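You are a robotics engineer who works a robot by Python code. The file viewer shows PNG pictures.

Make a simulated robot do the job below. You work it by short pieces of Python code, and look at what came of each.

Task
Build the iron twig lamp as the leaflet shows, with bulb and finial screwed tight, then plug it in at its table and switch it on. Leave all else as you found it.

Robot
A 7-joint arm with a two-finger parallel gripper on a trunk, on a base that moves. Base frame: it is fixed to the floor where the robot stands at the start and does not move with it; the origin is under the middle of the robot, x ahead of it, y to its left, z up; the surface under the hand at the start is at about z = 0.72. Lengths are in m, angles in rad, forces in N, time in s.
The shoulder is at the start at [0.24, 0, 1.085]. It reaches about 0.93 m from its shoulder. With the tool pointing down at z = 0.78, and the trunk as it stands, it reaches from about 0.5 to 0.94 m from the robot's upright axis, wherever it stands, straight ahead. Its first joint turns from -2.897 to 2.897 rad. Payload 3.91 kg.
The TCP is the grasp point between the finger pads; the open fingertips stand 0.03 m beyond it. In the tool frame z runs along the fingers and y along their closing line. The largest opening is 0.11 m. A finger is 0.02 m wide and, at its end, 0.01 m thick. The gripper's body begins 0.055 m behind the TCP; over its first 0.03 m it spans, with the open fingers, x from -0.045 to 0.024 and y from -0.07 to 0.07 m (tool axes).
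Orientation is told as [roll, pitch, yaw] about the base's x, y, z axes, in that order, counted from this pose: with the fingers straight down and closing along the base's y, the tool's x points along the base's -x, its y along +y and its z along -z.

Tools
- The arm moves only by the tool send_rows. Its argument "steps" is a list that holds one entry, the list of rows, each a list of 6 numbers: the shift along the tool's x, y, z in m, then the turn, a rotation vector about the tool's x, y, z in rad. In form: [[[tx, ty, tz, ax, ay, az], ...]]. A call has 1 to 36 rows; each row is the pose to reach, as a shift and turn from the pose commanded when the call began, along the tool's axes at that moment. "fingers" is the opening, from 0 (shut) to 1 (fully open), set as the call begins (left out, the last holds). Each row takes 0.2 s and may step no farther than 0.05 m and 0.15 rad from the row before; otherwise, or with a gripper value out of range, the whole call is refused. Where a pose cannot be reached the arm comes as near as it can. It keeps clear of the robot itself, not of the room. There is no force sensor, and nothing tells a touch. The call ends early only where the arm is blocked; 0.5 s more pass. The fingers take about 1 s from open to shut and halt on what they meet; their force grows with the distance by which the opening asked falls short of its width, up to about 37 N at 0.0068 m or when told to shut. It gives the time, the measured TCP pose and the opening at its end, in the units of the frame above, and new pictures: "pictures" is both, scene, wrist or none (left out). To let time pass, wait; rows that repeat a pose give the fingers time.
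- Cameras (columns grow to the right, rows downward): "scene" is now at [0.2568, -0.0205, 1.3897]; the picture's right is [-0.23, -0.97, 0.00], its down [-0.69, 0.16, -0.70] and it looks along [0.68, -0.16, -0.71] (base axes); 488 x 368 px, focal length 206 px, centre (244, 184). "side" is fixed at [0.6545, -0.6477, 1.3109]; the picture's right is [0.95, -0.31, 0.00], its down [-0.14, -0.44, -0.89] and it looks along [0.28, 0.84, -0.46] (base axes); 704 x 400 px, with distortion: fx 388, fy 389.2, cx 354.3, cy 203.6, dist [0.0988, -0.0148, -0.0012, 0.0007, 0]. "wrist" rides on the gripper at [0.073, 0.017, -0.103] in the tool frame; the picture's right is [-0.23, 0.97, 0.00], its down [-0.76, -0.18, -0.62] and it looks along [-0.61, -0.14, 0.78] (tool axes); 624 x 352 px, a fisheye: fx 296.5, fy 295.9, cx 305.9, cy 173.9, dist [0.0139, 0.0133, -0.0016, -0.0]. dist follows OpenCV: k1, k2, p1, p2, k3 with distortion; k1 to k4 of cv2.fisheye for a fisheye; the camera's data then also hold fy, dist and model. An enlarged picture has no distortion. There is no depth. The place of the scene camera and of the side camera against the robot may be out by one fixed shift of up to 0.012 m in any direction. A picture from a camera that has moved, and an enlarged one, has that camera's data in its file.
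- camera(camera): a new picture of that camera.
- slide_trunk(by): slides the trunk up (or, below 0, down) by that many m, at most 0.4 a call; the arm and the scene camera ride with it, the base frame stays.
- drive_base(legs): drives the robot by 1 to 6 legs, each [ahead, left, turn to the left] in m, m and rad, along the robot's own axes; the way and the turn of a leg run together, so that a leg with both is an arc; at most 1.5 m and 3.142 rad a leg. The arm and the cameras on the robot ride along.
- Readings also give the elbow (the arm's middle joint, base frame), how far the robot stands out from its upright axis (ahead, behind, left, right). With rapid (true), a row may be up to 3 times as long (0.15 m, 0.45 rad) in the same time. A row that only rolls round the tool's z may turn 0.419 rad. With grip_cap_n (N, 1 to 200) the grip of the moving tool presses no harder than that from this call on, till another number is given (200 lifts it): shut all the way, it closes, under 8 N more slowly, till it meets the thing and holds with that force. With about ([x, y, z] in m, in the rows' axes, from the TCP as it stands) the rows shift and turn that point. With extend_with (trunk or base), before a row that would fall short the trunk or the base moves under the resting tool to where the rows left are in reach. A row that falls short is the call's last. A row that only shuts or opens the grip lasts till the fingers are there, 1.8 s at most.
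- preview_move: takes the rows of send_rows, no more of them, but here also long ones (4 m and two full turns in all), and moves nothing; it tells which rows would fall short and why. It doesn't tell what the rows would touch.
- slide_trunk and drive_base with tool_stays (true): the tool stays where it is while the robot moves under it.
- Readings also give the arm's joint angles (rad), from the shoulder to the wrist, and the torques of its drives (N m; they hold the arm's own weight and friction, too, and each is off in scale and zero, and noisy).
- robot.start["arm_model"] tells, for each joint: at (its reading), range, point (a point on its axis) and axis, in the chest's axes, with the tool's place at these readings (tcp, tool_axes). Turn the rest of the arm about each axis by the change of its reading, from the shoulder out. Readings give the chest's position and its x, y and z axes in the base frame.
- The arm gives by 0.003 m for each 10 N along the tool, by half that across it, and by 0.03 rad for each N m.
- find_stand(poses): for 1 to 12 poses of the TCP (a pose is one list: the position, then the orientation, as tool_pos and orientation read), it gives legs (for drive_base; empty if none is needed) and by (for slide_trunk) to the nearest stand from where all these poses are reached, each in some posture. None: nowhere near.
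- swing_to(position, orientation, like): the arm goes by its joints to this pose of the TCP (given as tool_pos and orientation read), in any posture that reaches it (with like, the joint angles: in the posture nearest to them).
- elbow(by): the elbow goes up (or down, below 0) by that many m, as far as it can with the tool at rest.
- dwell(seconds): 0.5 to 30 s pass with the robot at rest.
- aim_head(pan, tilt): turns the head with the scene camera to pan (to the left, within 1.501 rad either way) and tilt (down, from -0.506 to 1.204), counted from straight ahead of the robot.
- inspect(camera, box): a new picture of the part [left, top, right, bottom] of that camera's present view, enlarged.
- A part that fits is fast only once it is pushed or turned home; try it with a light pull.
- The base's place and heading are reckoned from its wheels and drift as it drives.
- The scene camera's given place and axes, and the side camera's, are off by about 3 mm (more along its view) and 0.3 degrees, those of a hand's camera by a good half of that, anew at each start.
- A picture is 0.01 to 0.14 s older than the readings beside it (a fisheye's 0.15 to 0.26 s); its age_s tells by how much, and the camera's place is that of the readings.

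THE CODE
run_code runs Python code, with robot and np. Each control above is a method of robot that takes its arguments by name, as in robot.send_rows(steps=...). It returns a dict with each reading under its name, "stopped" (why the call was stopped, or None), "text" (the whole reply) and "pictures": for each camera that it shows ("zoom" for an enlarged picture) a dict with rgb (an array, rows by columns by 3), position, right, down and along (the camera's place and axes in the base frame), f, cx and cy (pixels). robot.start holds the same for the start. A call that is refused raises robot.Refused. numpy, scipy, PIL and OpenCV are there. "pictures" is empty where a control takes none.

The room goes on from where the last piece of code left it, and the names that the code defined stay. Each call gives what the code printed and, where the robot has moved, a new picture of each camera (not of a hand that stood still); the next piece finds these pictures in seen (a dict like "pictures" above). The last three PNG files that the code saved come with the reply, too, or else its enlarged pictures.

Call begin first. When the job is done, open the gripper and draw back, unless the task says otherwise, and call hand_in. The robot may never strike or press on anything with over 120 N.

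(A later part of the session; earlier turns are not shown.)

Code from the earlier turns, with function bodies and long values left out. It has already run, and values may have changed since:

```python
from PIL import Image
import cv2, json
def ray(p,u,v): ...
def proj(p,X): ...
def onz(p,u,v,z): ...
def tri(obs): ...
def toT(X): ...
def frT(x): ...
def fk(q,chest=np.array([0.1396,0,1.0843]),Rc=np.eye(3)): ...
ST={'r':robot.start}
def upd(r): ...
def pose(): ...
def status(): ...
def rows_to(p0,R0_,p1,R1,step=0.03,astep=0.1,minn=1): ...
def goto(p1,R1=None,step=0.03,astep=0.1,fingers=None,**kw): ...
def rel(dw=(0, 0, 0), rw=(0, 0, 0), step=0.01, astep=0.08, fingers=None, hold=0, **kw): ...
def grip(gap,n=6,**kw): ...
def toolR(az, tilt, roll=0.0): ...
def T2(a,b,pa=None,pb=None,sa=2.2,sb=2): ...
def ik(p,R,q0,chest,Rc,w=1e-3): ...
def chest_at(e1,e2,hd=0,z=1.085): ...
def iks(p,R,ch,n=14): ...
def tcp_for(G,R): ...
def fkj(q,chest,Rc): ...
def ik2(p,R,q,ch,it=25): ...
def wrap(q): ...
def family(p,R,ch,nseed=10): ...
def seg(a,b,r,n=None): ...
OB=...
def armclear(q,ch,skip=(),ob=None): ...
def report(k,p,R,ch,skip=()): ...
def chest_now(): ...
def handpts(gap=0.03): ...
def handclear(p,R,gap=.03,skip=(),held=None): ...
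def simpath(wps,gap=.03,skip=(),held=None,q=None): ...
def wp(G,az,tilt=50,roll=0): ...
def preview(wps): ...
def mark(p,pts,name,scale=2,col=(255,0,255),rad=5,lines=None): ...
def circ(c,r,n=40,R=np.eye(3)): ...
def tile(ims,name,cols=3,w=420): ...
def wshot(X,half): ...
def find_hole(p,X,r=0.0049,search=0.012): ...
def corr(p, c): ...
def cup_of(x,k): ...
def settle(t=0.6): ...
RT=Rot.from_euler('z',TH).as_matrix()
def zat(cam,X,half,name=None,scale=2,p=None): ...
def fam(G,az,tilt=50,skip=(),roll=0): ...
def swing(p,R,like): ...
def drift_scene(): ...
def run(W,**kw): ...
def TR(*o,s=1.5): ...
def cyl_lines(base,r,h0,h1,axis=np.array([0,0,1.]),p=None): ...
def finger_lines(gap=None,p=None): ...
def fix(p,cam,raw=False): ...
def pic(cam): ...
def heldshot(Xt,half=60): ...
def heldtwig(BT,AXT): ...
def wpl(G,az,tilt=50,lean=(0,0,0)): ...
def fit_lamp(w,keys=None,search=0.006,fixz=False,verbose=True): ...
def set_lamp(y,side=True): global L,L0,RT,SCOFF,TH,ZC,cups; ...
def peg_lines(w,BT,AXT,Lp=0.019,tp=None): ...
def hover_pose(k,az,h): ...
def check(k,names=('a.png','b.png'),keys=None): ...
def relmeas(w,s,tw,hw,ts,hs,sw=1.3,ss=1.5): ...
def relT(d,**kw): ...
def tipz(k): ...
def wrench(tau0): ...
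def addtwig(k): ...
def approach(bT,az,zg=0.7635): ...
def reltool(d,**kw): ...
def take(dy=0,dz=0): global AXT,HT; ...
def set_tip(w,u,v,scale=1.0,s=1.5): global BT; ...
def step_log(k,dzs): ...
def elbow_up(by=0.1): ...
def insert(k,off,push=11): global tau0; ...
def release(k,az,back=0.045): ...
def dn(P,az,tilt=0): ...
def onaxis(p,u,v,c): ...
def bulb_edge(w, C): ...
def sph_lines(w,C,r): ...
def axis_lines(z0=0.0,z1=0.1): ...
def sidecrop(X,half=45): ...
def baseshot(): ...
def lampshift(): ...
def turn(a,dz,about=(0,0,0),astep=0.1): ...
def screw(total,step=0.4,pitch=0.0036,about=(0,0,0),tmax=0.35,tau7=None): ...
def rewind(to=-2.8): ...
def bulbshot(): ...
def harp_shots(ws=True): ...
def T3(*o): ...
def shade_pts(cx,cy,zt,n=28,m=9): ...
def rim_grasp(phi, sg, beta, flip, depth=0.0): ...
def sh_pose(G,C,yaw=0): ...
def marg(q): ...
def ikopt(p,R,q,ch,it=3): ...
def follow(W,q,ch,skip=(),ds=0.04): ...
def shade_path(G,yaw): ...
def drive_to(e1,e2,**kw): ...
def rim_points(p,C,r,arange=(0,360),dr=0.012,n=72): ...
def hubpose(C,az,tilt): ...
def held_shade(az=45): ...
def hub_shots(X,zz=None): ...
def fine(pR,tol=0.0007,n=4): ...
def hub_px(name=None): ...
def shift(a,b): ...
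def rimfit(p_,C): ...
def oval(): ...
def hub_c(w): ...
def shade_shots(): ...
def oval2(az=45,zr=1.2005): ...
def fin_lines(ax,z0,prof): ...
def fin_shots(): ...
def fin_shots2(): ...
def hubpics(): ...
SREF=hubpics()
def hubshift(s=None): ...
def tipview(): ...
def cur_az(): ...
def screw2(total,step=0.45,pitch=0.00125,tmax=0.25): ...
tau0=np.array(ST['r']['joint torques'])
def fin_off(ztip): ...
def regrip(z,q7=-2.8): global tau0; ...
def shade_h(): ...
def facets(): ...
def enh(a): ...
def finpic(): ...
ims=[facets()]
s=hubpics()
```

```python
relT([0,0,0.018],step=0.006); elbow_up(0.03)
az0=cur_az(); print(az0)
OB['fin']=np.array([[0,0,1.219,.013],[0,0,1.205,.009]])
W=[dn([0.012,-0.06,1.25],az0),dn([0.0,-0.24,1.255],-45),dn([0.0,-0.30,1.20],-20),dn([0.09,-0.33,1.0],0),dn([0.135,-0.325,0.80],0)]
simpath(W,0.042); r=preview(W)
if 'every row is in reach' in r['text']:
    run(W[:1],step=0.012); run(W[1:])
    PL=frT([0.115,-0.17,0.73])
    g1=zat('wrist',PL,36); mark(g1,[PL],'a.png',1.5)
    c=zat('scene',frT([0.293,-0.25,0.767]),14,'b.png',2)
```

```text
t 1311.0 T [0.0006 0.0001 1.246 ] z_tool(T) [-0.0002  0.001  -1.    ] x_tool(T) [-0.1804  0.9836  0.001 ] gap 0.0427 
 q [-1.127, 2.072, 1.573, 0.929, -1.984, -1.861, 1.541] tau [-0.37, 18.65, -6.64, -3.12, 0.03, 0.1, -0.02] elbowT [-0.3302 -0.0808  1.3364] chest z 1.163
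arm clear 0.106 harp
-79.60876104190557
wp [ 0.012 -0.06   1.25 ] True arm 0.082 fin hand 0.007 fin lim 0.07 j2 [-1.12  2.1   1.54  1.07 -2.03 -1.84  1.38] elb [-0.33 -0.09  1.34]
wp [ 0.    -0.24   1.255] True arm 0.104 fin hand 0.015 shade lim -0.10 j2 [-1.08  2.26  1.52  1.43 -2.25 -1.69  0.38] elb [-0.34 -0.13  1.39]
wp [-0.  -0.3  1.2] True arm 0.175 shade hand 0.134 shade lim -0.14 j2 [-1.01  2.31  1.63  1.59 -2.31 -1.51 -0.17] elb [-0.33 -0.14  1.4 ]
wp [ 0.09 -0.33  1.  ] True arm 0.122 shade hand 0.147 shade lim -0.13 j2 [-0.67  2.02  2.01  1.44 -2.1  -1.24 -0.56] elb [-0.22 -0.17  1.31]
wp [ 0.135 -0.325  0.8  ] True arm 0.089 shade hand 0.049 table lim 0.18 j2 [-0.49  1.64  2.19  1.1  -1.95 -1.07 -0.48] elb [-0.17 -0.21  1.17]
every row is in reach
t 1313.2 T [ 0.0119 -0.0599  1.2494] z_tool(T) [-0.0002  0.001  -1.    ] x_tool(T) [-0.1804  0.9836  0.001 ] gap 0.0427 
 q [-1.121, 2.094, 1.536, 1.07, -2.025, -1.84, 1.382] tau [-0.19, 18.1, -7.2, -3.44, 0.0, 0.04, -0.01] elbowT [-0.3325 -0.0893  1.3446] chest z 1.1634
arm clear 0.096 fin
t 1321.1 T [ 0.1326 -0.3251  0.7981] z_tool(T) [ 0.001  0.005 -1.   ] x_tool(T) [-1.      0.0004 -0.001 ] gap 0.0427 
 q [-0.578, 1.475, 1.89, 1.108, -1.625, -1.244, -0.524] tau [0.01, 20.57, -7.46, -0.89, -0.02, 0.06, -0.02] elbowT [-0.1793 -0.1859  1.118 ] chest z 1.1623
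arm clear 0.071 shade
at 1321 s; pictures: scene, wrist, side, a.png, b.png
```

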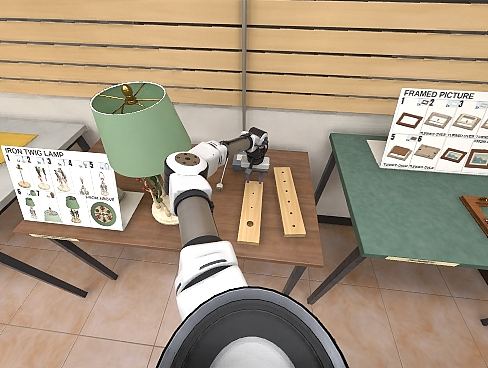

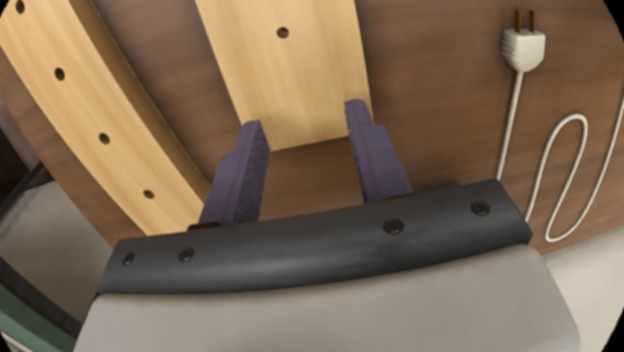

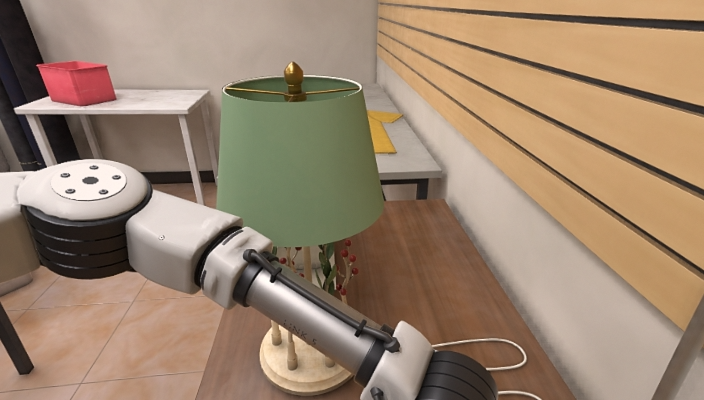

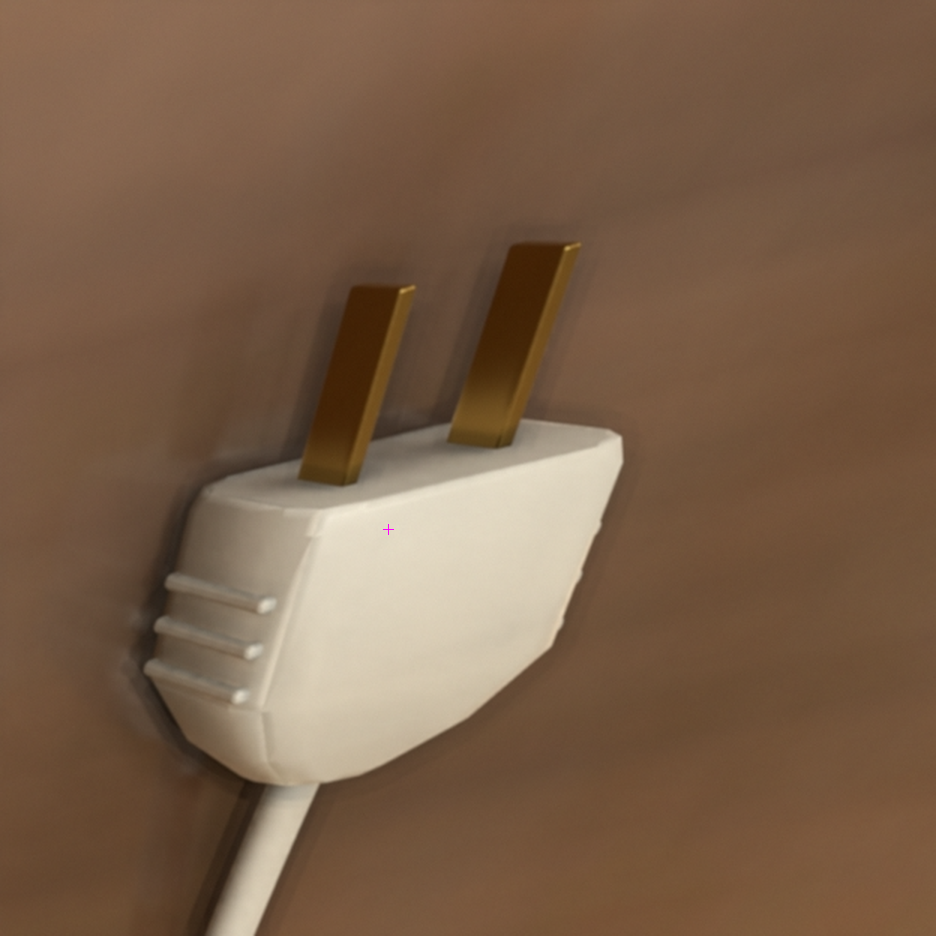

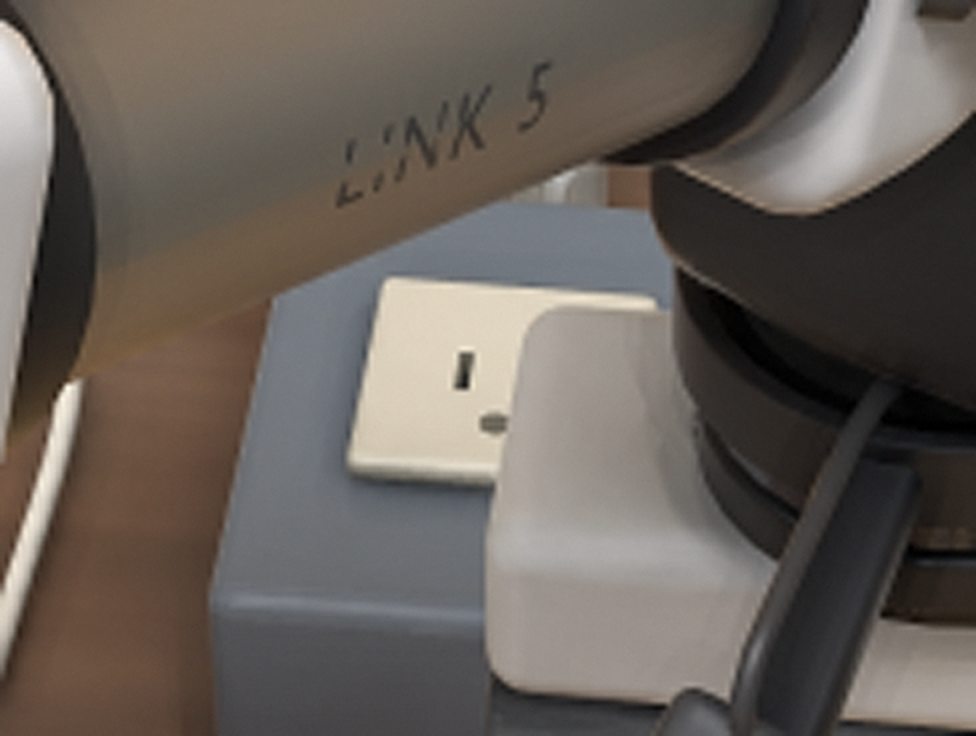

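```python
W=[dn([0.16,-0.31,0.86],0,10),dn([0.25,-0.29,0.86],0,22)]
simpath(W,0.042); r=preview(W)
OUT=frT([0.293,-0.25,0.767])
if 'every row is in reach' in r['text']:
    run(W[:1]); g2=zat('wrist',PL,36); mark(g2,[PL],'a.png',1.5)
    run(W[1:]); o1=zat('wrist',OUT,40); mark(o1,[OUT],'b.png',1.5)
```

```text
wp [ 0.16 -0.31  0.86] True arm 0.064 shade hand 0.062 table lim 0.59 j2 [-0.66  1.57  1.85  1.23 -1.57 -1.16 -0.58] elb [-0.19 -0.16  1.15]
wp [ 0.25 -0.29  0.86] True arm 0.065 shade hand 0.042 outlet lim 0.61 j2 [-0.52  1.5   1.81  0.89 -1.52 -0.98 -0.41] elb [-0.17 -0.2   1.13]
every row is in reach
t 1322.8 T [ 0.1616 -0.3102  0.861 ] z_tool(T) [ 0.1721 -0.0031 -0.9851] x_tool(T) [-0.9851  0.0004 -0.1721] gap 0.0427 
 q [-0.653, 1.567, 1.841, 1.215, -1.573, -1.168, -0.565] tau [-0.36, 19.85, -8.67, -1.12, 0.07, 0.19, 0.03] elbowT [-0.192  -0.1606  1.1493] chest z 1.1619
arm clear 0.065 shade
t 1324.6 T [ 0.25   -0.2888  0.8624] z_tool(T) [ 0.3746  0.0027 -0.9272] x_tool(T) [-0.9272  0.0032 -0.3746] gap 0.0427 
 q [-0.525, 1.506, 1.805, 0.892, -1.513, -0.993, -0.407] tau [0.28, 22.38, -7.18, -0.97, 0.19, 0.45, -0.08] elbowT [-0.1707 -0.2023  1.1271] chest z 1.1599
arm clear 0.070 shade
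at 1325 s; pictures: scene, wrist, side, a.png, b.png
```

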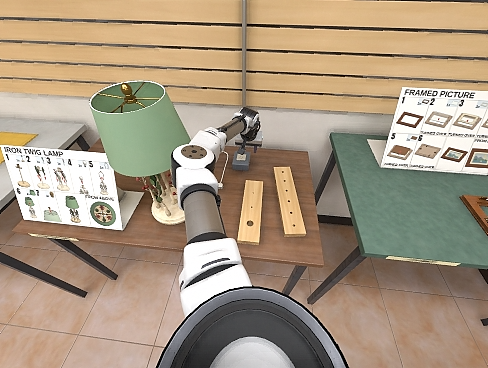

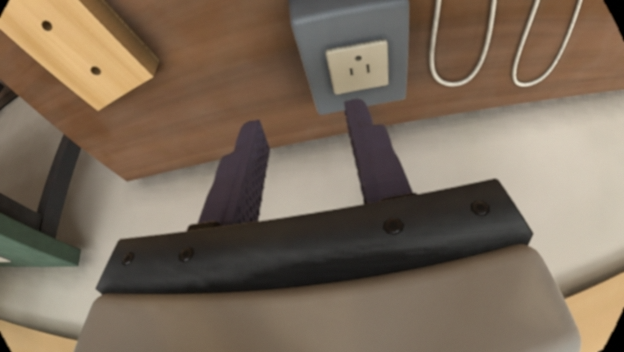

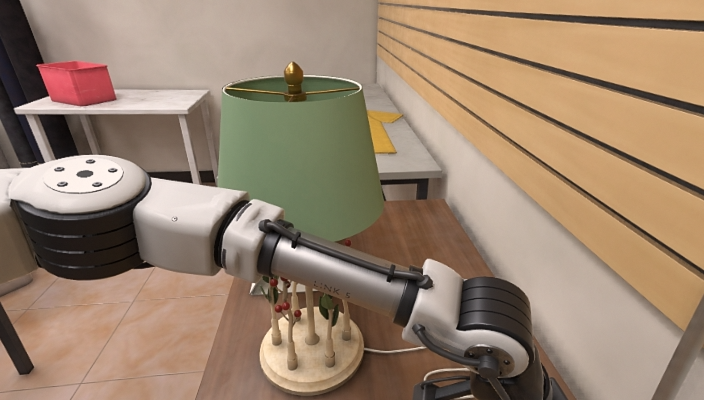

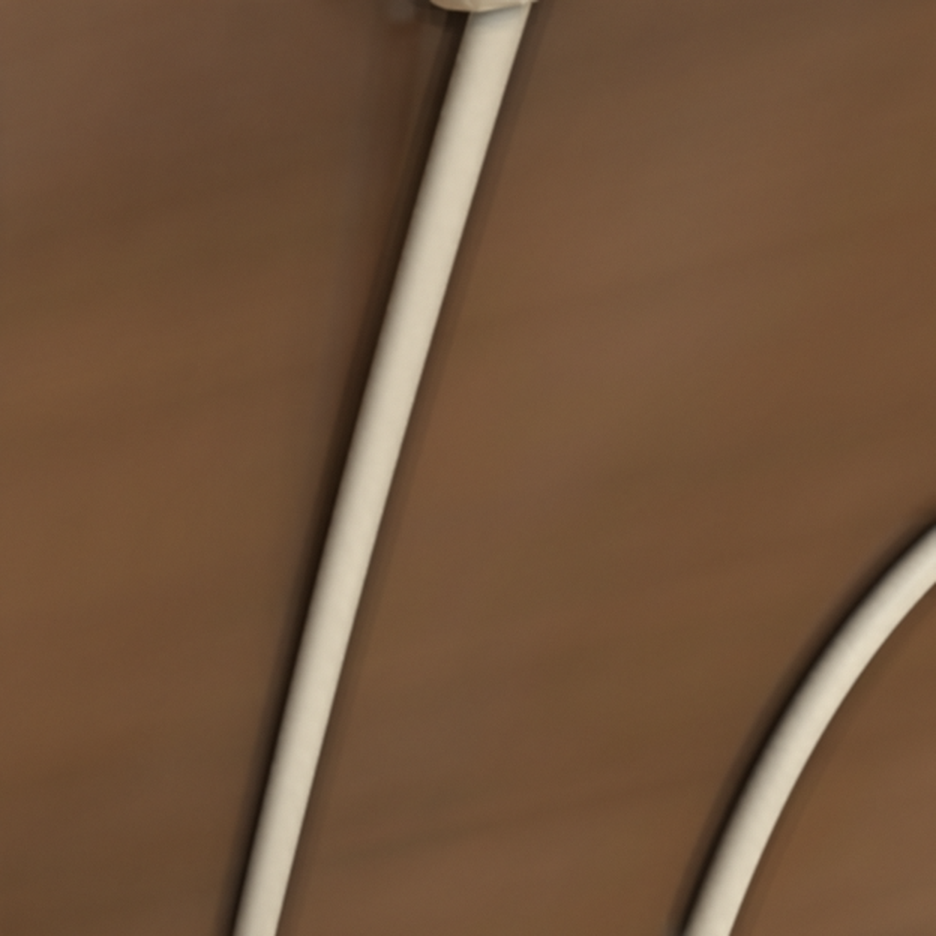

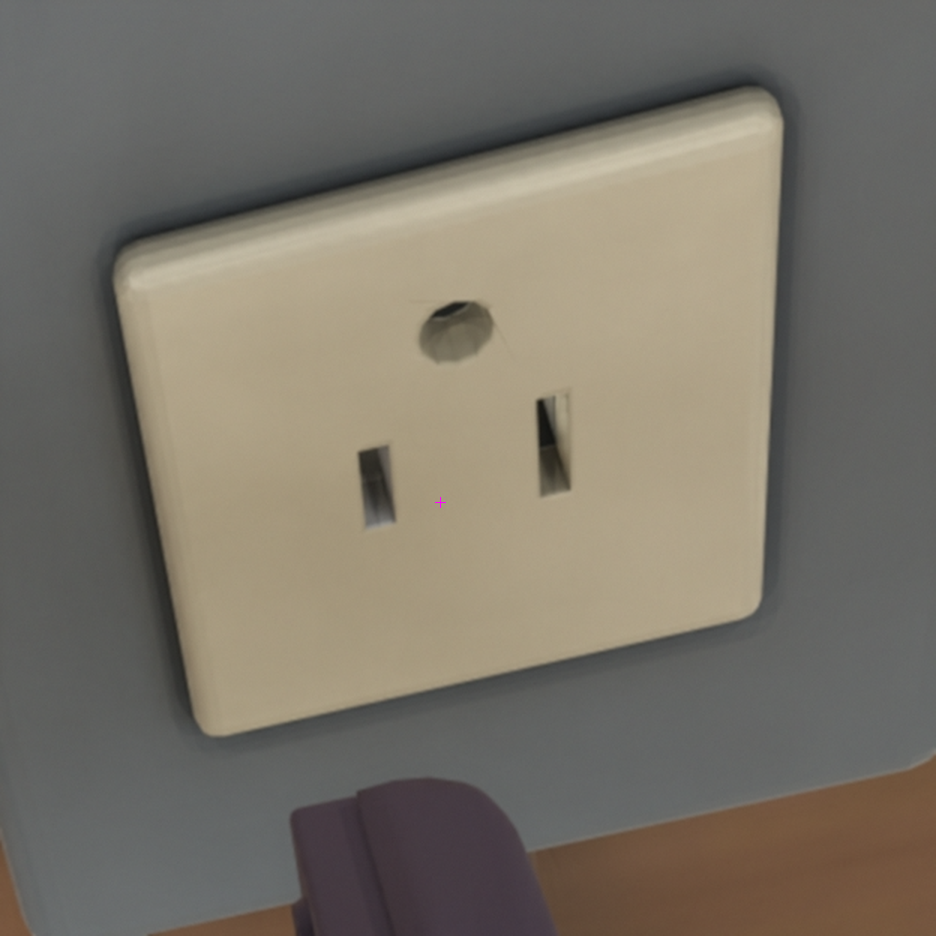

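```python
def on_plane(p_,u,v,P0,n):
    o=np.array(p_['position']); d=onz(p_,u,v,0.0)-o
    return o+d*((P0-o)@n)/(d@n)
E2=RT[:,1]
for nm,top,bot,rt,rb in (('near',(403,287),(352,287),(345,485),(298,478)),('far',(567,245),(513,245),(498,446),(448,441))):
    A=onz(g1,top[0]/1.5,top[1]/1.5,0.7292); B=on_plane(g1,bot[0]/1.5,bot[1]/1.5,A,E2); C=onz(g1,rt[0]/1.5,rt[1]/1.5,0.7292); D=on_plane(g1,rb[0]/1.5,rb[1]/1.5,C,E2)
    print(nm,toT(A),toT(B),toT(C),toT(D),'width %.4f %.4f'%(A[2]-B[2],C[2]-D[2]))
for nm,cs in (('right',[(358,452),(389,445),(396,522),(365,529)]),('left',[(536,399),(570,391),(571,489),(540,497)])):
    P=np.array([toT(onz(o1,u/1.5,v/1.5,0.767)) for u,v in cs]); print(nm,P.mean(0),'len',(P[2:,0].mean()-P[:2,0].mean()),'wid',(P[1:3,1].mean()-P[[0,3],1].mean()))
def plug_pick(al,C=(0.127,-0.17,0.727),d=0.022):
    R=toolR(0,-al); return frT(C)-R[:,2]*d,R
def plug_ins(al,C=(0.293,-0.25,0.780),d=0.022):
    R=toolR(0,90-al); return frT(C)-R[:,2]*d,R
for stand in [(-.61,-.36),(-.61,-.46),(-.66,-.42)]:
  for cz in (1.16,1.02):
    ch=chest_at(*stand,0,cz)
    for al in (30,40):
      out=[]
      for f_ in (plug_pick,plug_ins):
        F=family(*f_(al),ch,6); F=[q for q in F if q[5]<0]
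        if len(F)==0: out.append('none'); continue
        sc=lambda q:min(marg(q).min()*0.4,armclear(q,ch)[0])
        q=max(F[::2],key=sc); out.append('%s %.3f %s'%(q.round(2),*armclear(q,ch)))
      print(stand,cz,al,' | '.join(out))
```

```text
near [ 0.0952 -0.1747  0.7292] [ 0.0954 -0.1747  0.7234] [ 0.1104 -0.1746  0.7292] [ 0.1105 -0.1746  0.7232] width 0.0058 0.0060
far [ 0.0952 -0.162   0.7292] [ 0.0953 -0.162   0.7236] [ 0.1102 -0.1619  0.7292] [ 0.1104 -0.1619  0.7235] width 0.0056 0.0057
right [ 0.2904 -0.2544  0.767 ] len 0.006981215508854277 wid 0.002211876391209955
left [ 0.2903 -0.2419  0.767 ] len 0.008668997425018699 wid 0.002279392451751183
(-0.61, -0.36) 1.16 30 [ 0.14  1.04 -1.25  0.88  1.3  -1.86  0.71] 0.059 outlet | [-2.45 -0.55  1.85  1.62 -0.18 -0.95  0.84] 0.046 outlet
(-0.61, -0.36) 1.16 40 [-0.07  1.14 -1.3   0.42  1.47 -1.9   0.5 ] 0.041 outlet | [-2.53 -0.61  1.94  1.6   0.02 -1.12  0.74] 0.053 outlet
(-0.61, -0.36) 1.02 30 [ 0.1   1.81 -2.32  1.13  2.54 -1.46  0.65] 0.059 outlet | [ 0.73  1.09 -1.53  1.83  0.18 -1.22  1.16] 0.046 outlet
(-0.61, -0.36) 1.02 40 [-0.01  1.74 -2.45  0.88  2.72 -1.66  0.52] 0.041 outlet | [ 0.67  1.07 -1.39  1.77  0.37 -1.33  1.  ] 0.053 outlet
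(-0.61, -0.46) 1.16 30 [-0.26  1.06 -0.82  0.48  1.   -1.85  0.63] 0.059 outlet | [ 0.41  0.68 -1.31  1.49 -0.23 -1.07  1.11] 0.046 outlet
(-0.61, -0.46) 1.16 40 none | [ 0.35  0.72 -1.21  1.47 -0.02 -1.18  0.97] 0.053 outlet
(-0.61, -0.46) 1.02 30 [-0.12  1.72 -2.31  0.87  2.58 -1.54  0.71] 0.059 outlet | [ 0.16  1.96 -2.35  1.71  0.59 -0.97  2.19] 0.046 outlet
(-0.61, -0.46) 1.02 40 [-0.59  1.59  2.41  0.5  -2.18 -1.9   0.24] 0.041 outlet | [ 0.14  2.03 -2.38  1.65  0.89 -0.8   2.01] 0.053 outlet
(-0.66, -0.42) 1.16 30 none | [ 0.41  0.74 -1.25  1.35 -0.16 -0.94  1.06] 0.046 outlet
(-0.66, -0.42) 1.16 40 none | [ 0.37  0.82 -1.21  1.32  0.09 -1.06  0.94] 0.053 outlet
(-0.66, -0.42) 1.02 30 [-0.1   1.52 -1.89  0.54  2.12 -1.79  0.63] 0.059 outlet | none
(-0.66, -0.42) 1.02 40 none | [ 0.42  1.08 -1.27  1.51  0.34 -1.28  0.97] 0.053 outlet
at 1325 s; pictures: none, as the robot has not moved
```

```python
OB['outlet']=np.array([[x,y,0.745,0.02] for x in np.linspace(.262,.333,4) for y in np.linspace(-.278,-.222,3)])
def plug_path(al):
    mid=toolR(0,15)
    return [plug_pick(al),plug_pick(al,(0.127,-0.18,0.80)),(frT([0.21,-0.24,0.85]),mid),plug_ins(al,(0.29,-0.25,0.83)),plug_ins(al)]
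res=[]
for stand in [(-.61,-.40),(-.61,-.46),(-.60,-.54)]:
  for cz in (0.94,1.02,1.10):
    ch=chest_at(*stand,0,cz)
    for al in (30,38):
      W=plug_path(al); F=family(*W[0],ch,8)
      for sgn in (1,-1):
        Fs=[q for q in F if q[5]<0 and q[2]*sgn>0 and q[1]>0.9]
        if not Fs: continue
        q=max(Fs[::2],key=lambda q:min(marg(q).min()*0.3,armclear(q,ch,('outlet',))[0]))
        o=follow(W,q,ch,('outlet',),ds=0.03)
        if o is None: continue
        res.append((min(o[0].min()*0.3,o[1][0],armclear(q,ch,('outlet',))[0]),o[0].min(),int(o[0].argmin())+1,o[1],stand,cz,al,sgn,q.round(2),o[2][-1].round(2)))
res.sort(key=lambda r:-r[0])
for r in res: print('%.3f lim %.2f j%d'%r[:3],'%.3f %s'%r[3],r[4:8],r[8],r[9])
```

```text
0.057 lim 0.19 j2 0.081 table ((-0.61, -0.46), 1.1, 30, -1) [-0.15  1.53 -2.22  0.72  2.42 -1.52  0.68] [ 0.2   1.7  -2.28  1.6   0.41 -1.04  2.13]
0.052 lim 0.17 j6 0.064 shade ((-0.6, -0.54), 1.02, 30, 1) [-0.76  1.62  2.29  0.55 -2.07 -1.76  0.32] [-1.34  1.54  1.87  1.59 -0.79 -0.32 -0.85]
0.052 lim 0.17 j2 0.081 table ((-0.61, -0.4), 1.1, 30, -1) [ 0.01  1.59 -2.25  0.92  2.4  -1.46  0.67] [ 0.39  1.67 -2.23  1.69  0.31 -1.02  2.07]
0.047 lim 0.16 j2 0.095 shade ((-0.61, -0.4), 1.1, 38, -1) [-0.09  1.51 -2.3   0.66  2.52 -1.65  0.55] [ 0.35  1.75 -2.25  1.66  0.54 -0.9   1.99]
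0.031 lim 0.28 j3 0.031 shade ((-0.61, -0.46), 1.1, 30, 1) [-0.71  1.56  2.32  0.72 -2.1  -1.61  0.12] [-1.25  1.34  1.88  1.6  -0.36 -0.45 -1.13]
0.030 lim 0.10 j2 0.037 shade ((-0.61, -0.46), 0.94, 30, 1) [-0.78  1.87  2.31  0.92 -2.24 -1.75  0.1 ] [-1.27  1.72  1.82  1.76 -0.73 -0.49 -1.13]
0.027 lim 0.09 j2 0.095 shade ((-0.61, -0.46), 1.02, 38, -1) [-0.18  1.58 -2.19  0.6   2.52 -1.77  0.66] [ 0.26  1.89 -2.18  1.66  0.77 -0.95  1.9 ]
0.024 lim 0.08 j6 0.070 shade ((-0.6, -0.54), 0.94, 30, 1) [-0.79  1.76  2.28  0.64 -2.12 -1.83  0.31] [-1.35  1.73  1.84  1.64 -1.01 -0.33 -0.8 ]
0.023 lim 0.08 j6 0.026 shade ((-0.61, -0.46), 1.02, 38, 1) [-0.65  1.61  2.33  0.6  -2.13 -1.86  0.19] [-1.18  1.7   1.95  1.66 -0.83 -0.47 -1.06]
0.019 lim 0.06 j2 0.081 table ((-0.6, -0.54), 1.02, 30, -1) [-0.33  1.61 -2.24  0.55  2.54 -1.65  0.74] [-0.    1.91 -2.32  1.59  0.7  -1.04  2.13]
0.019 lim 0.06 j2 0.081 table ((-0.61, -0.46), 1.02, 30, -1) [-0.1   1.69 -2.21  0.87  2.48 -1.56  0.74] [ 0.25  1.86 -2.21  1.71  0.55 -1.04  2.06]
0.018 lim 0.08 j6 0.018 shade ((-0.61, -0.46), 1.02, 30, 1) [-0.87  1.53  1.83  0.87 -1.71 -1.87  0.01] [-1.3   1.38  1.73  1.71 -0.61 -0.57 -0.89]
0.010 lim 0.03 j2 0.081 table ((-0.61, -0.4), 1.02, 30, -1) [ 0.04  1.76 -2.25  1.04  2.49 -1.5   0.71] [ 0.41  1.85 -2.17  1.79  0.47 -1.01  2.03]
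0.005 lim 0.02 j2 0.005 shade ((-0.61, -0.4), 0.94, 38, 1) [-0.64  1.87  2.43  0.91 -2.37 -1.84  0.04] [-1.11  1.93  1.94  1.78 -0.93 -0.52 -1.23]
0.000 lim 0.00 j2 0.081 table ((-0.6, -0.54), 0.94, 30, -1) [-0.28  1.72 -2.12  0.64  2.49 -1.74  0.82] [ 0.09  2.   -2.16  1.64  0.8  -1.07  1.97]
-0.000 lim -0.00 j6 0.038 shade ((-0.61, -0.46), 0.94, 38, 1) [-0.65  1.8   2.45  0.7  -2.3  -1.9   0.2 ] [-1.19  1.9   1.93  1.7  -1.09 -0.44 -0.99]
-0.004 lim -0.01 j2 0.095 shade ((-0.61, -0.46), 0.94, 38, -1) [-0.14  1.73 -2.19  0.7   2.59 -1.83  0.72] [ 0.3   2.03 -2.09  1.7   0.94 -0.94  1.79]
-0.005 lim 0.04 j2 -0.005 shade ((-0.61, -0.4), 1.02, 30, 1) [-0.68  1.84  2.47  1.04 -2.36 -1.55 -0.  ] [-1.15  1.65  1.96  1.79 -0.34 -0.57 -1.5 ]
-0.008 lim 0.09 j3 -0.008 shade ((-0.61, -0.4), 1.1, 30, 1) [-0.64  1.68  2.51  0.92 -2.33 -1.48  0.02] [-1.14  1.45  2.    1.69 -0.16 -0.56 -1.51]
-0.008 lim 0.20 j6 -0.008 shade ((-0.61, -0.4), 1.1, 38, 1) [-0.59  1.52  2.35  0.66 -2.16 -1.74  0.07] [-1.1   1.51  1.98  1.66 -0.51 -0.57 -1.27]
-0.022 lim -0.07 j2 0.095 shade ((-0.61, -0.4), 0.94, 38, -1) [ 0.    1.81 -2.25  0.91  2.63 -1.75  0.67] [ 0.44  2.07 -2.1   1.78  0.9  -0.87  1.8 ]
-0.026 lim -0.09 j2 0.081 table ((-0.61, -0.46), 0.94, 30, -1) [-0.08  1.84 -2.23  0.92  2.58 -1.63  0.76] [ 0.26  2.06 -2.18  1.76  0.73 -0.98  2.01]
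-0.033 lim -0.11 j2 0.081 table ((-0.61, -0.4), 0.94, 30, -1) [ 0.06  1.9  -2.24  1.09  2.58 -1.58  0.72] [ 0.43  2.05 -2.13  1.84  0.65 -0.95  1.98]
-0.055 lim -0.18 j2 0.012 shade ((-0.61, -0.4), 0.94, 30, 1) [-0.68  1.99  2.49  1.09 -2.46 -1.62  0.03] [-1.15  1.89  1.95  1.84 -0.52 -0.52 -1.55]
at 1325 s; pictures: none, as the robot has not moved
```

```python
Ps=dn([0.29,-0.37,0.99],0,35)
simpath([Ps],0.042); r=preview([Ps])
if 'every row is in reach' in r['text']: run([Ps])
ch=chest_now(); q=np.array(ST['r']['joint angles'],float); p,R=pose(); QS=[q.copy()]
for k in range(400):
    n=np.linalg.svd(fkj(q,*ch)[3])[2][-1]; n=n*-np.sign(n[2])
    q,ok=ik2(p,R,q+0.05*n,ch,8)
    if q[2]<QS[-1][2]-0.66: QS.append(q.copy())
    if q[2]<-2.1: break
QS.append(q.copy())
for a_,b_ in zip(QS[:-1],QS[1:]):
    dev=max(np.linalg.norm(fkj(a_+(b_-a_)*t,*ch)[0]-p) for t in np.linspace(0,1,7))
    print(b_.round(2),'%.3f %s'%armclear(b_,ch),toT(fkj(b_,*ch)[2][3]).round(2),'dev %.3f'%dev)
```

```text
wp [ 0.29 -0.37  0.99] True arm 0.077 shade hand 0.084 outlet lim 0.49 j2 [-0.44  1.67  1.77  0.97 -1.42 -0.94 -0.63] elb [-0.16 -0.23  1.19]
every row is in reach
t 1326.8 T [ 0.2893 -0.3698  0.9892] z_tool(T) [ 0.5762 -0.0044 -0.8173] x_tool(T) [-0.8173 -0.0037 -0.5761] gap 0.0427 
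 q [-0.45, 1.681, 1.777, 0.99, -1.428, -0.935, -0.641] tau [-0.44, 22.01, -7.9, -2.19, 0.32, 0.55, 0.02] elbowT [-0.1582 -0.2244  1.1891] chest z 1.156
arm clear 0.105 shade
[-0.4   1.33  1.09  0.99 -0.83 -1.26 -0.47] 0.096 shade [-0.16 -0.24  1.09] dev 0.027
[-0.15  1.11  0.4   0.99 -0.28 -1.43 -0.19] 0.152 shade [-0.16 -0.31  1.03] dev 0.027
[ 0.17  1.09 -0.28  0.99  0.21 -1.44  0.1 ] 0.176 conduit [-0.16 -0.4   1.02] dev 0.022
[ 0.43  1.27 -0.95  0.99  0.73 -1.3   0.37] 0.176 conduit [-0.16 -0.47  1.07] dev 0.024
[ 0.52  1.61 -1.64  0.99  1.32 -1.    0.57] 0.176 conduit [-0.17 -0.5   1.17] dev 0.028
[ 0.45  1.85 -2.12  0.99  1.78 -0.75  0.58] 0.176 conduit [-0.16 -0.48  1.24] dev 0.013
at 1327 s; pictures: scene, wrist, side
```

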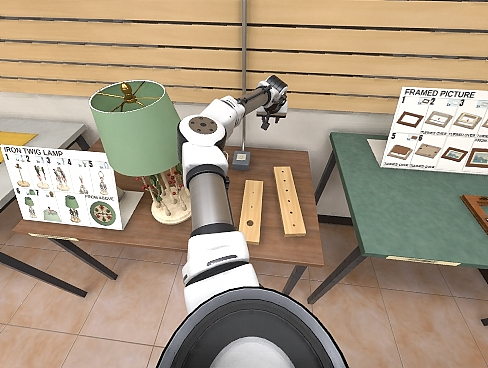

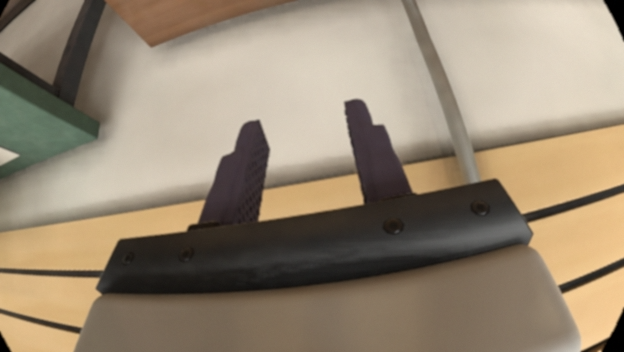

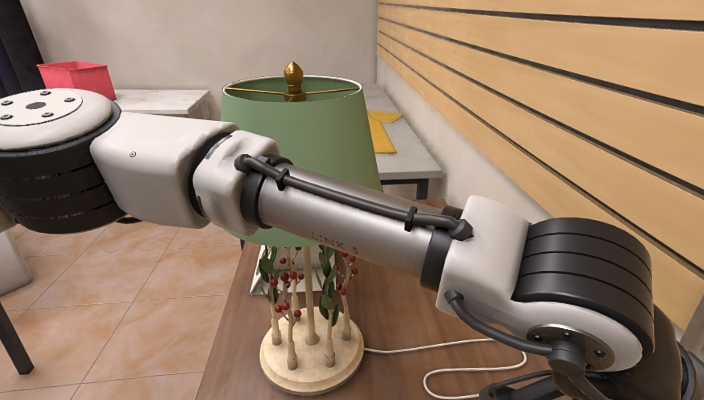

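```python
p,R=pose()
for qq in QS[1:]:
    r=swing(p,R,qq); q=np.array(r['joint angles']); print(r['stopped'],q.round(2),toT(pose()[0]),'%.3f %s'%armclear(q,chest_now()))
    if r['stopped'] or np.abs(q-qq).max()>0.5: break
settle(); status()
```

```text
None [-0.41  1.32  1.1   1.   -0.82 -1.25 -0.47] [ 0.289  -0.37    0.9887] 0.095 shade
None [-0.14  1.09  0.38  1.   -0.27 -1.42 -0.18] [ 0.2887 -0.3693  0.9882] 0.154 shade
None [ 0.15  1.08 -0.24  0.99  0.18 -1.44  0.08] [ 0.2908 -0.3702  0.9889] 0.175 conduit
None [ 0.42  1.24 -0.9   1.    0.68 -1.31  0.35] [ 0.2891 -0.3698  0.9891] 0.176 conduit
None [ 0.53  1.56 -1.55  0.99  1.24 -1.05  0.56] [ 0.29   -0.3688  0.9893] 0.175 conduit
None [ 0.48  1.79 -2.01  0.99  1.66 -0.8   0.59] [ 0.2894 -0.3713  0.9906] 0.176 conduit
t 1337.8 T [ 0.2895 -0.3708  0.9904] z_tool(T) [ 0.577  -0.0044 -0.8168] x_tool(T) [-0.8168 -0.0037 -0.577 ] gap 0.0427 
 q [0.478, 1.789, -2.005, 0.988, 1.66, -0.805, 0.592] tau [-0.18, 22.03, 6.32, -3.95, -0.34, 0.6, 0.02] elbowT [-0.1629 -0.4843  1.2206] chest z 1.1598
at 1338 s; pictures: scene, wrist, side
```

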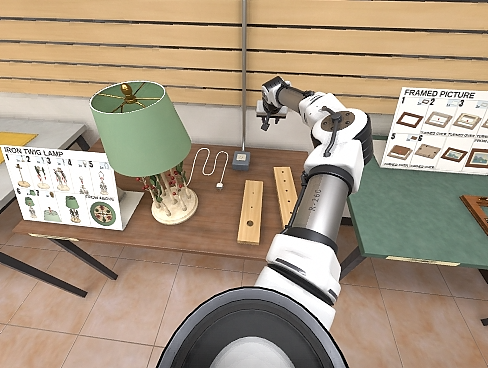

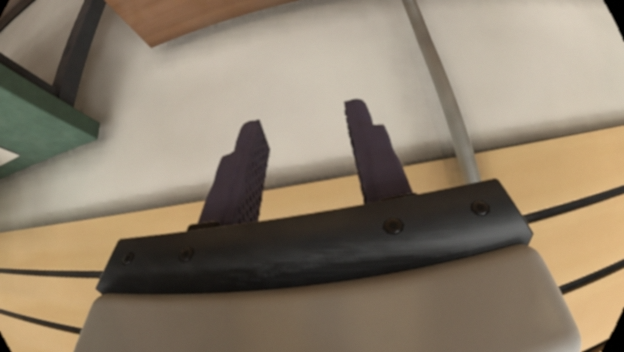

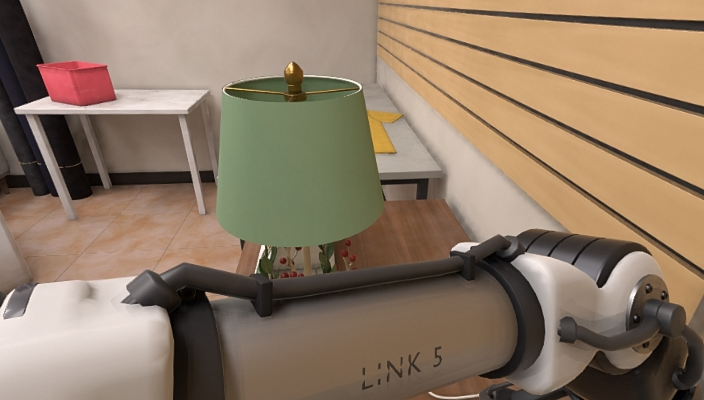

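```python
res=[]
for stand in [(-.61,-.28),(-.61,-.33),(-.61,-.38)]:
  for cz in (1.08,1.12,1.16):
    ch=chest_at(*stand,0,cz)
    for al in (36,42):
        W=plug_path(al); q,ok=ik2(*W[0],np.array([0,1.55,-2.25,.8,2.45,-1.6,.6]),ch,40)
        if not ok: continue
        q,ok=ikopt(*W[0],q,ch,12)
        o=follow(W,q,ch,('outlet',),ds=0.03)
        if o is None: continue
        l=o[0].copy(); l[1]+=.1
        res.append((min(l.min()*0.3,o[1][0],armclear(q,ch,('outlet',))[0]),l.min(),int(l.argmin())+1,min(o[1],armclear(q,ch,('outlet',))),stand,cz,al,q.round(2),o[2][-1].round(2)))
res.sort(key=lambda r:-r[0])
for r in res: print('%.3f lim %.2f j%d'%r[:3],'%.3f %s'%r[3],r[4:7],r[7],r[8])
for al in (36,42):
    print(al,handclear(*plug_pick(al),0.045),handclear(*plug_ins(al),0.03,('outlet',)))
```

```text
0.069 lim 0.31 j6 0.069 table ((-0.61, -0.28), 1.08, 36) [ 0.28  1.56 -2.09  1.03  2.22 -1.63  0.61] [ 0.74  1.64 -2.07  1.78  0.39 -0.86  1.73]
0.069 lim 0.36 j6 0.069 table ((-0.61, -0.28), 1.16, 36) [ 0.21  1.39 -2.1   0.83  2.15 -1.6   0.52] [ 0.72  1.46 -2.12  1.65  0.22 -0.84  1.76]
0.069 lim 0.31 j6 0.069 table ((-0.61, -0.33), 1.08, 36) [ 0.18  1.53 -2.07  0.95  2.25 -1.64  0.65] [ 0.61  1.67 -2.1   1.76  0.42 -0.92  1.82]
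0.069 lim 0.32 j6 0.069 table ((-0.61, -0.38), 1.12, 36) [ 0.02  1.43 -2.06  0.74  2.23 -1.64  0.62] [ 0.46  1.61 -2.16  1.66  0.39 -0.95  1.91]
0.069 lim 0.34 j6 0.069 table ((-0.61, -0.38), 1.16, 36) [-0.05  1.34 -2.05  0.59  2.2  -1.64  0.55] [ 0.45  1.52 -2.18  1.59  0.31 -0.94  1.92]
0.069 lim 0.36 j6 0.069 table ((-0.61, -0.33), 1.16, 36) [ 0.1   1.37 -2.08  0.74  2.17 -1.61  0.55] [ 0.59  1.49 -2.15  1.63  0.26 -0.9   1.85]
0.069 lim 0.33 j6 0.069 table ((-0.61, -0.28), 1.12, 36) [ 0.25  1.48 -2.09  0.94  2.18 -1.61  0.57] [ 0.73  1.55 -2.1   1.72  0.3  -0.85  1.75]
0.069 lim 0.33 j6 0.069 table ((-0.61, -0.33), 1.12, 36) [ 0.15  1.46 -2.08  0.86  2.21 -1.62  0.61] [ 0.6   1.59 -2.14  1.7   0.34 -0.91  1.84]
0.069 lim 0.29 j6 0.069 table ((-0.61, -0.38), 1.08, 36) [ 0.06  1.51 -2.05  0.84  2.27 -1.66  0.67] [ 0.47  1.7  -2.14  1.72  0.47 -0.96  1.89]
0.060 lim 0.23 j6 0.060 table ((-0.61, -0.28), 1.12, 42) [ 0.17  1.43 -2.11  0.75  2.25 -1.74  0.49] [ 0.69  1.63 -2.12  1.69  0.51 -0.8   1.68]
0.060 lim 0.20 j6 0.060 table ((-0.61, -0.38), 1.12, 42) [-0.11  1.35 -2.07  0.44  2.29 -1.81  0.5 ] [ 0.43  1.67 -2.18  1.63  0.58 -0.88  1.83]
0.060 lim 0.22 j6 0.060 table ((-0.61, -0.33), 1.12, 42) [ 0.05  1.4  -2.09  0.65  2.27 -1.76  0.51] [ 0.56  1.65 -2.15  1.67  0.54 -0.85  1.76]
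0.060 lim 0.24 j6 0.060 table ((-0.61, -0.33), 1.16, 42) [-0.04  1.29 -2.08  0.42  2.23 -1.78  0.42] [ 0.55  1.55 -2.17  1.61  0.45 -0.84  1.77]
0.060 lim 0.25 j6 0.060 table ((-0.61, -0.28), 1.16, 42) [ 0.11  1.33 -2.11  0.59  2.21 -1.74  0.42] [ 0.68  1.53 -2.14  1.63  0.43 -0.79  1.69]
0.060 lim 0.21 j6 0.060 table ((-0.61, -0.28), 1.08, 42) [ 0.21  1.51 -2.12  0.86  2.29 -1.75  0.54] [ 0.7   1.71 -2.09  1.75  0.6  -0.8   1.66]
0.060 lim 0.20 j6 0.060 table ((-0.61, -0.33), 1.08, 42) [ 0.1   1.49 -2.1   0.77  2.31 -1.76  0.57] [ 0.58  1.74 -2.12  1.72  0.62 -0.85  1.74]
0.055 lim 0.18 j6 0.060 table ((-0.61, -0.38), 1.08, 42) [-0.03  1.45 -2.08  0.63  2.33 -1.8   0.58] [ 0.45  1.76 -2.15  1.68  0.66 -0.88  1.81]
36 (np.float64(-0.0020000000000000018), 'table') (np.float64(0.049790383778655745), 'table')
42 (np.float64(-0.0020000000000000018), 'table') (np.float64(0.051000000000000045), 'table')
at 1338 s; pictures: none, as the robot has not moved
```

```python
W=[dn([0.10,-0.37,0.95],0,5)]
simpath(W,0.042); r=preview(W)
if 'every row is in reach' in r['text']:
    run(W); drive_to(-0.615,-0.29)
    upd(robot.slide_trunk(by=-0.04)); settle(); status(); print('%.3f %s'%armclear(np.array(ST['r']['joint angles']),chest_now()))
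    c=zat('scene',frT([0.2,-0.2,0.73]),50); mark(c,[PL,OUT,frT([0,0,0.738])],'a.png',2)
```

```text
wp [ 0.1  -0.37  0.95] True arm 0.188 conduit hand 0.150 conduit lim 0.26 j2 [ 0.71  1.91 -1.98  1.49  1.91 -1.15  0.67] elb [-0.21 -0.55  1.27]
every row is in reach
t 1340.3 T [ 0.1004 -0.3686  0.9498] z_tool(T) [ 0.0859  0.005  -0.9963] x_tool(T) [-0.9963 -0.0006 -0.0859] gap 0.0427 
 q [0.703, 1.916, -1.984, 1.484, 1.922, -1.145, 0.667] tau [-0.27, 18.12, 7.43, -3.35, -0.06, 0.11, 0.01] elbowT [-0.2094 -0.5488  1.2644] chest z 1.1569
arm clear 0.206 shade
None robot at [-0.6179 -0.2889  0.    ] 0.014565006385355989
t 1342.5 T [ 0.2186 -0.3003  0.9482] z_tool(T) [ 0.0859  0.005  -0.9963] x_tool(T) [-0.9963 -0.0006 -0.0859] gap 0.0427 
 q [0.703, 1.916, -1.984, 1.485, 1.922, -1.145, 0.667] tau [0.23, 18.69, 7.24, -3.52, 0.0, 0.12, -0.03] elbowT [-0.0946 -0.4833  1.2676] chest z 1.1563
t 1344.1 T [ 0.2174 -0.301   0.9077] z_tool(T) [ 0.0859  0.005  -0.9963] x_tool(T) [-0.9963 -0.0006 -0.0859] gap 0.0427 
 q [0.703, 1.909, -1.986, 1.484, 1.916, -1.143, 0.668] tau [0.0, 18.78, 7.52, -3.37, -0.09, 0.14, -0.02] elbowT [-0.0896 -0.4823  1.2271] chest z 1.1195
0.156 conduit
at 1344 s; pictures: scene, wrist, side, a.png
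```

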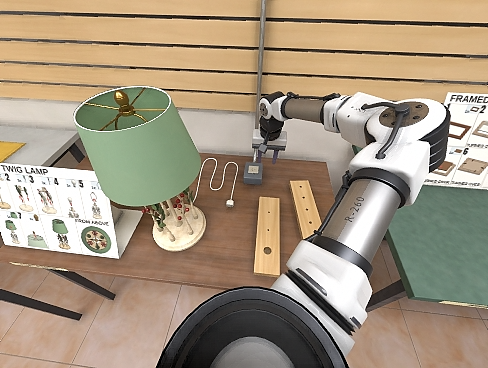

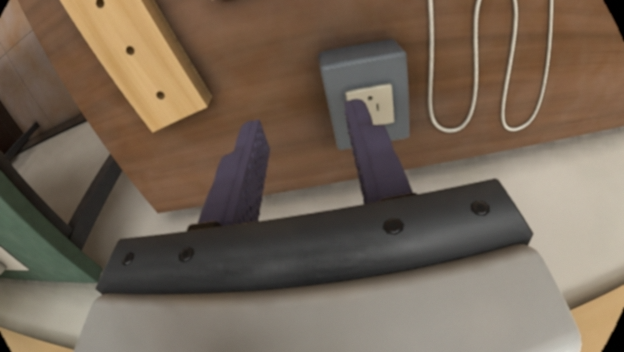

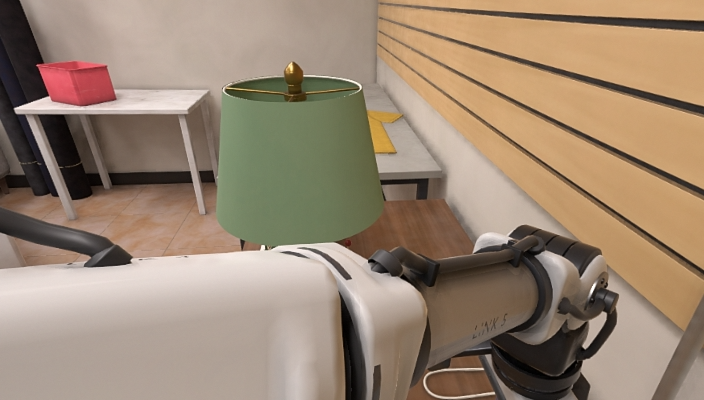

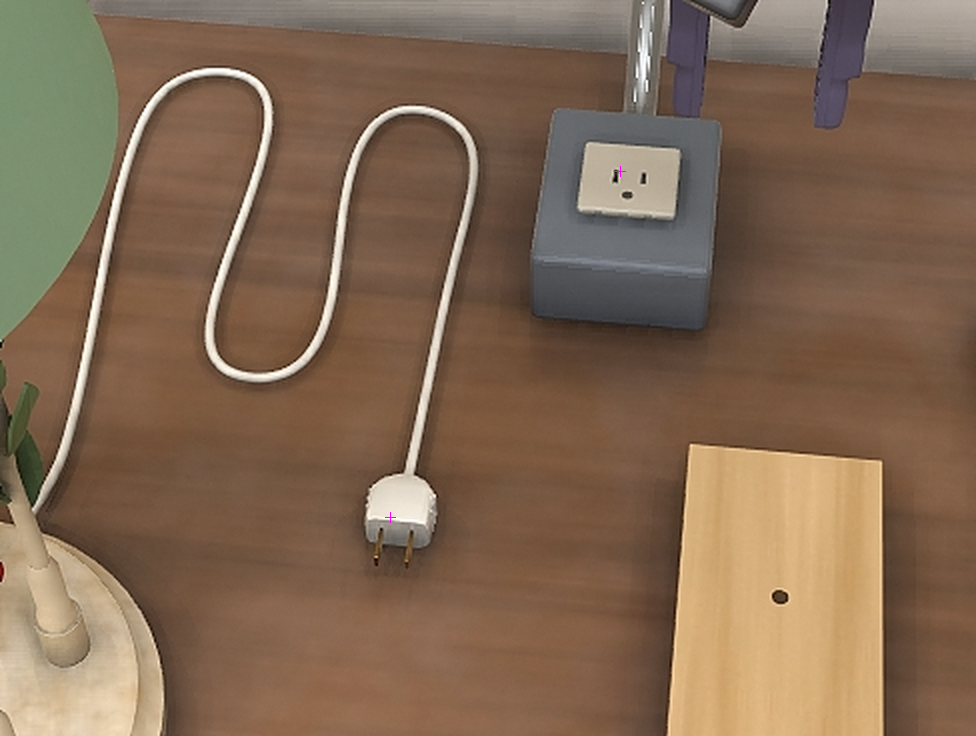

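```python
AL_=40
Wv=[dn([0.30,-0.25,0.83],0,0),dn([0.28,-0.25,0.84],0,25),plug_ins(AL_,(0.29,-0.25,0.80))]
simpath(Wv,0.042); r=preview(Wv)
OUT=frT([0.2904,-0.248,0.765])
if 'every row is in reach' in r['text']:
    run(Wv[:1]); o2=zat('wrist',OUT,42); mark(o2,[OUT],'a.png',1.5)
    run(Wv[1:],astep=0.07); o3=zat('wrist',OUT,42); mark(o3,[OUT],'b.png',1.5)
```

```text
wp [ 0.3  -0.25  0.83] True arm 0.050 conduit hand 0.035 outlet lim 0.29 j2 [ 0.34  1.64 -2.04  0.86  1.94 -1.27  0.46] elb [-0.03 -0.37  1.13]
wp [ 0.28 -0.25  0.84] True arm 0.068 conduit hand 0.037 outlet lim 0.31 j2 [ 0.54  1.85 -2.17  1.48  1.53 -0.75  1.03] elb [-0.06 -0.44  1.2 ]
wp [ 0.273 -0.25   0.814] True arm 0.093 outlet hand 0.026 outlet lim 0.29 j2 [ 0.63  1.75 -2.21  1.71  0.49 -0.77  1.85] elb [-0.07 -0.47  1.16]
every row is in reach
t 1346.2 T [ 0.3001 -0.2502  0.8312] z_tool(T) [ 0.001  0.001 -1.   ] x_tool(T) [-1.     -0.0016 -0.001 ] gap 0.0427 
 q [0.349, 1.628, -2.004, 0.86, 1.908, -1.286, 0.463] tau [-0.16, 22.62, 5.43, -2.59, -0.03, 0.1, 0.03] elbowT [-0.0259 -0.3755  1.1255] chest z 1.1195
arm clear 0.050 conduit
t 1351.2 T [ 0.2742 -0.2491  0.8141] z_tool(T) [ 0.7695  0.0041 -0.6387] x_tool(T) [-0.6387 -0.0042 -0.7695] gap 0.0427 
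 q [0.686, 1.695, -2.129, 1.726, 0.499, -0.803, 1.744] tau [0.04, 17.44, 7.55, -1.41, -0.61, -0.15, -0.05] elbowT [-0.0766 -0.4879  1.1388] chest z 1.1109
arm clear 0.092 outlet
at 1351 s; pictures: scene, wrist, side, a.png, b.png
```

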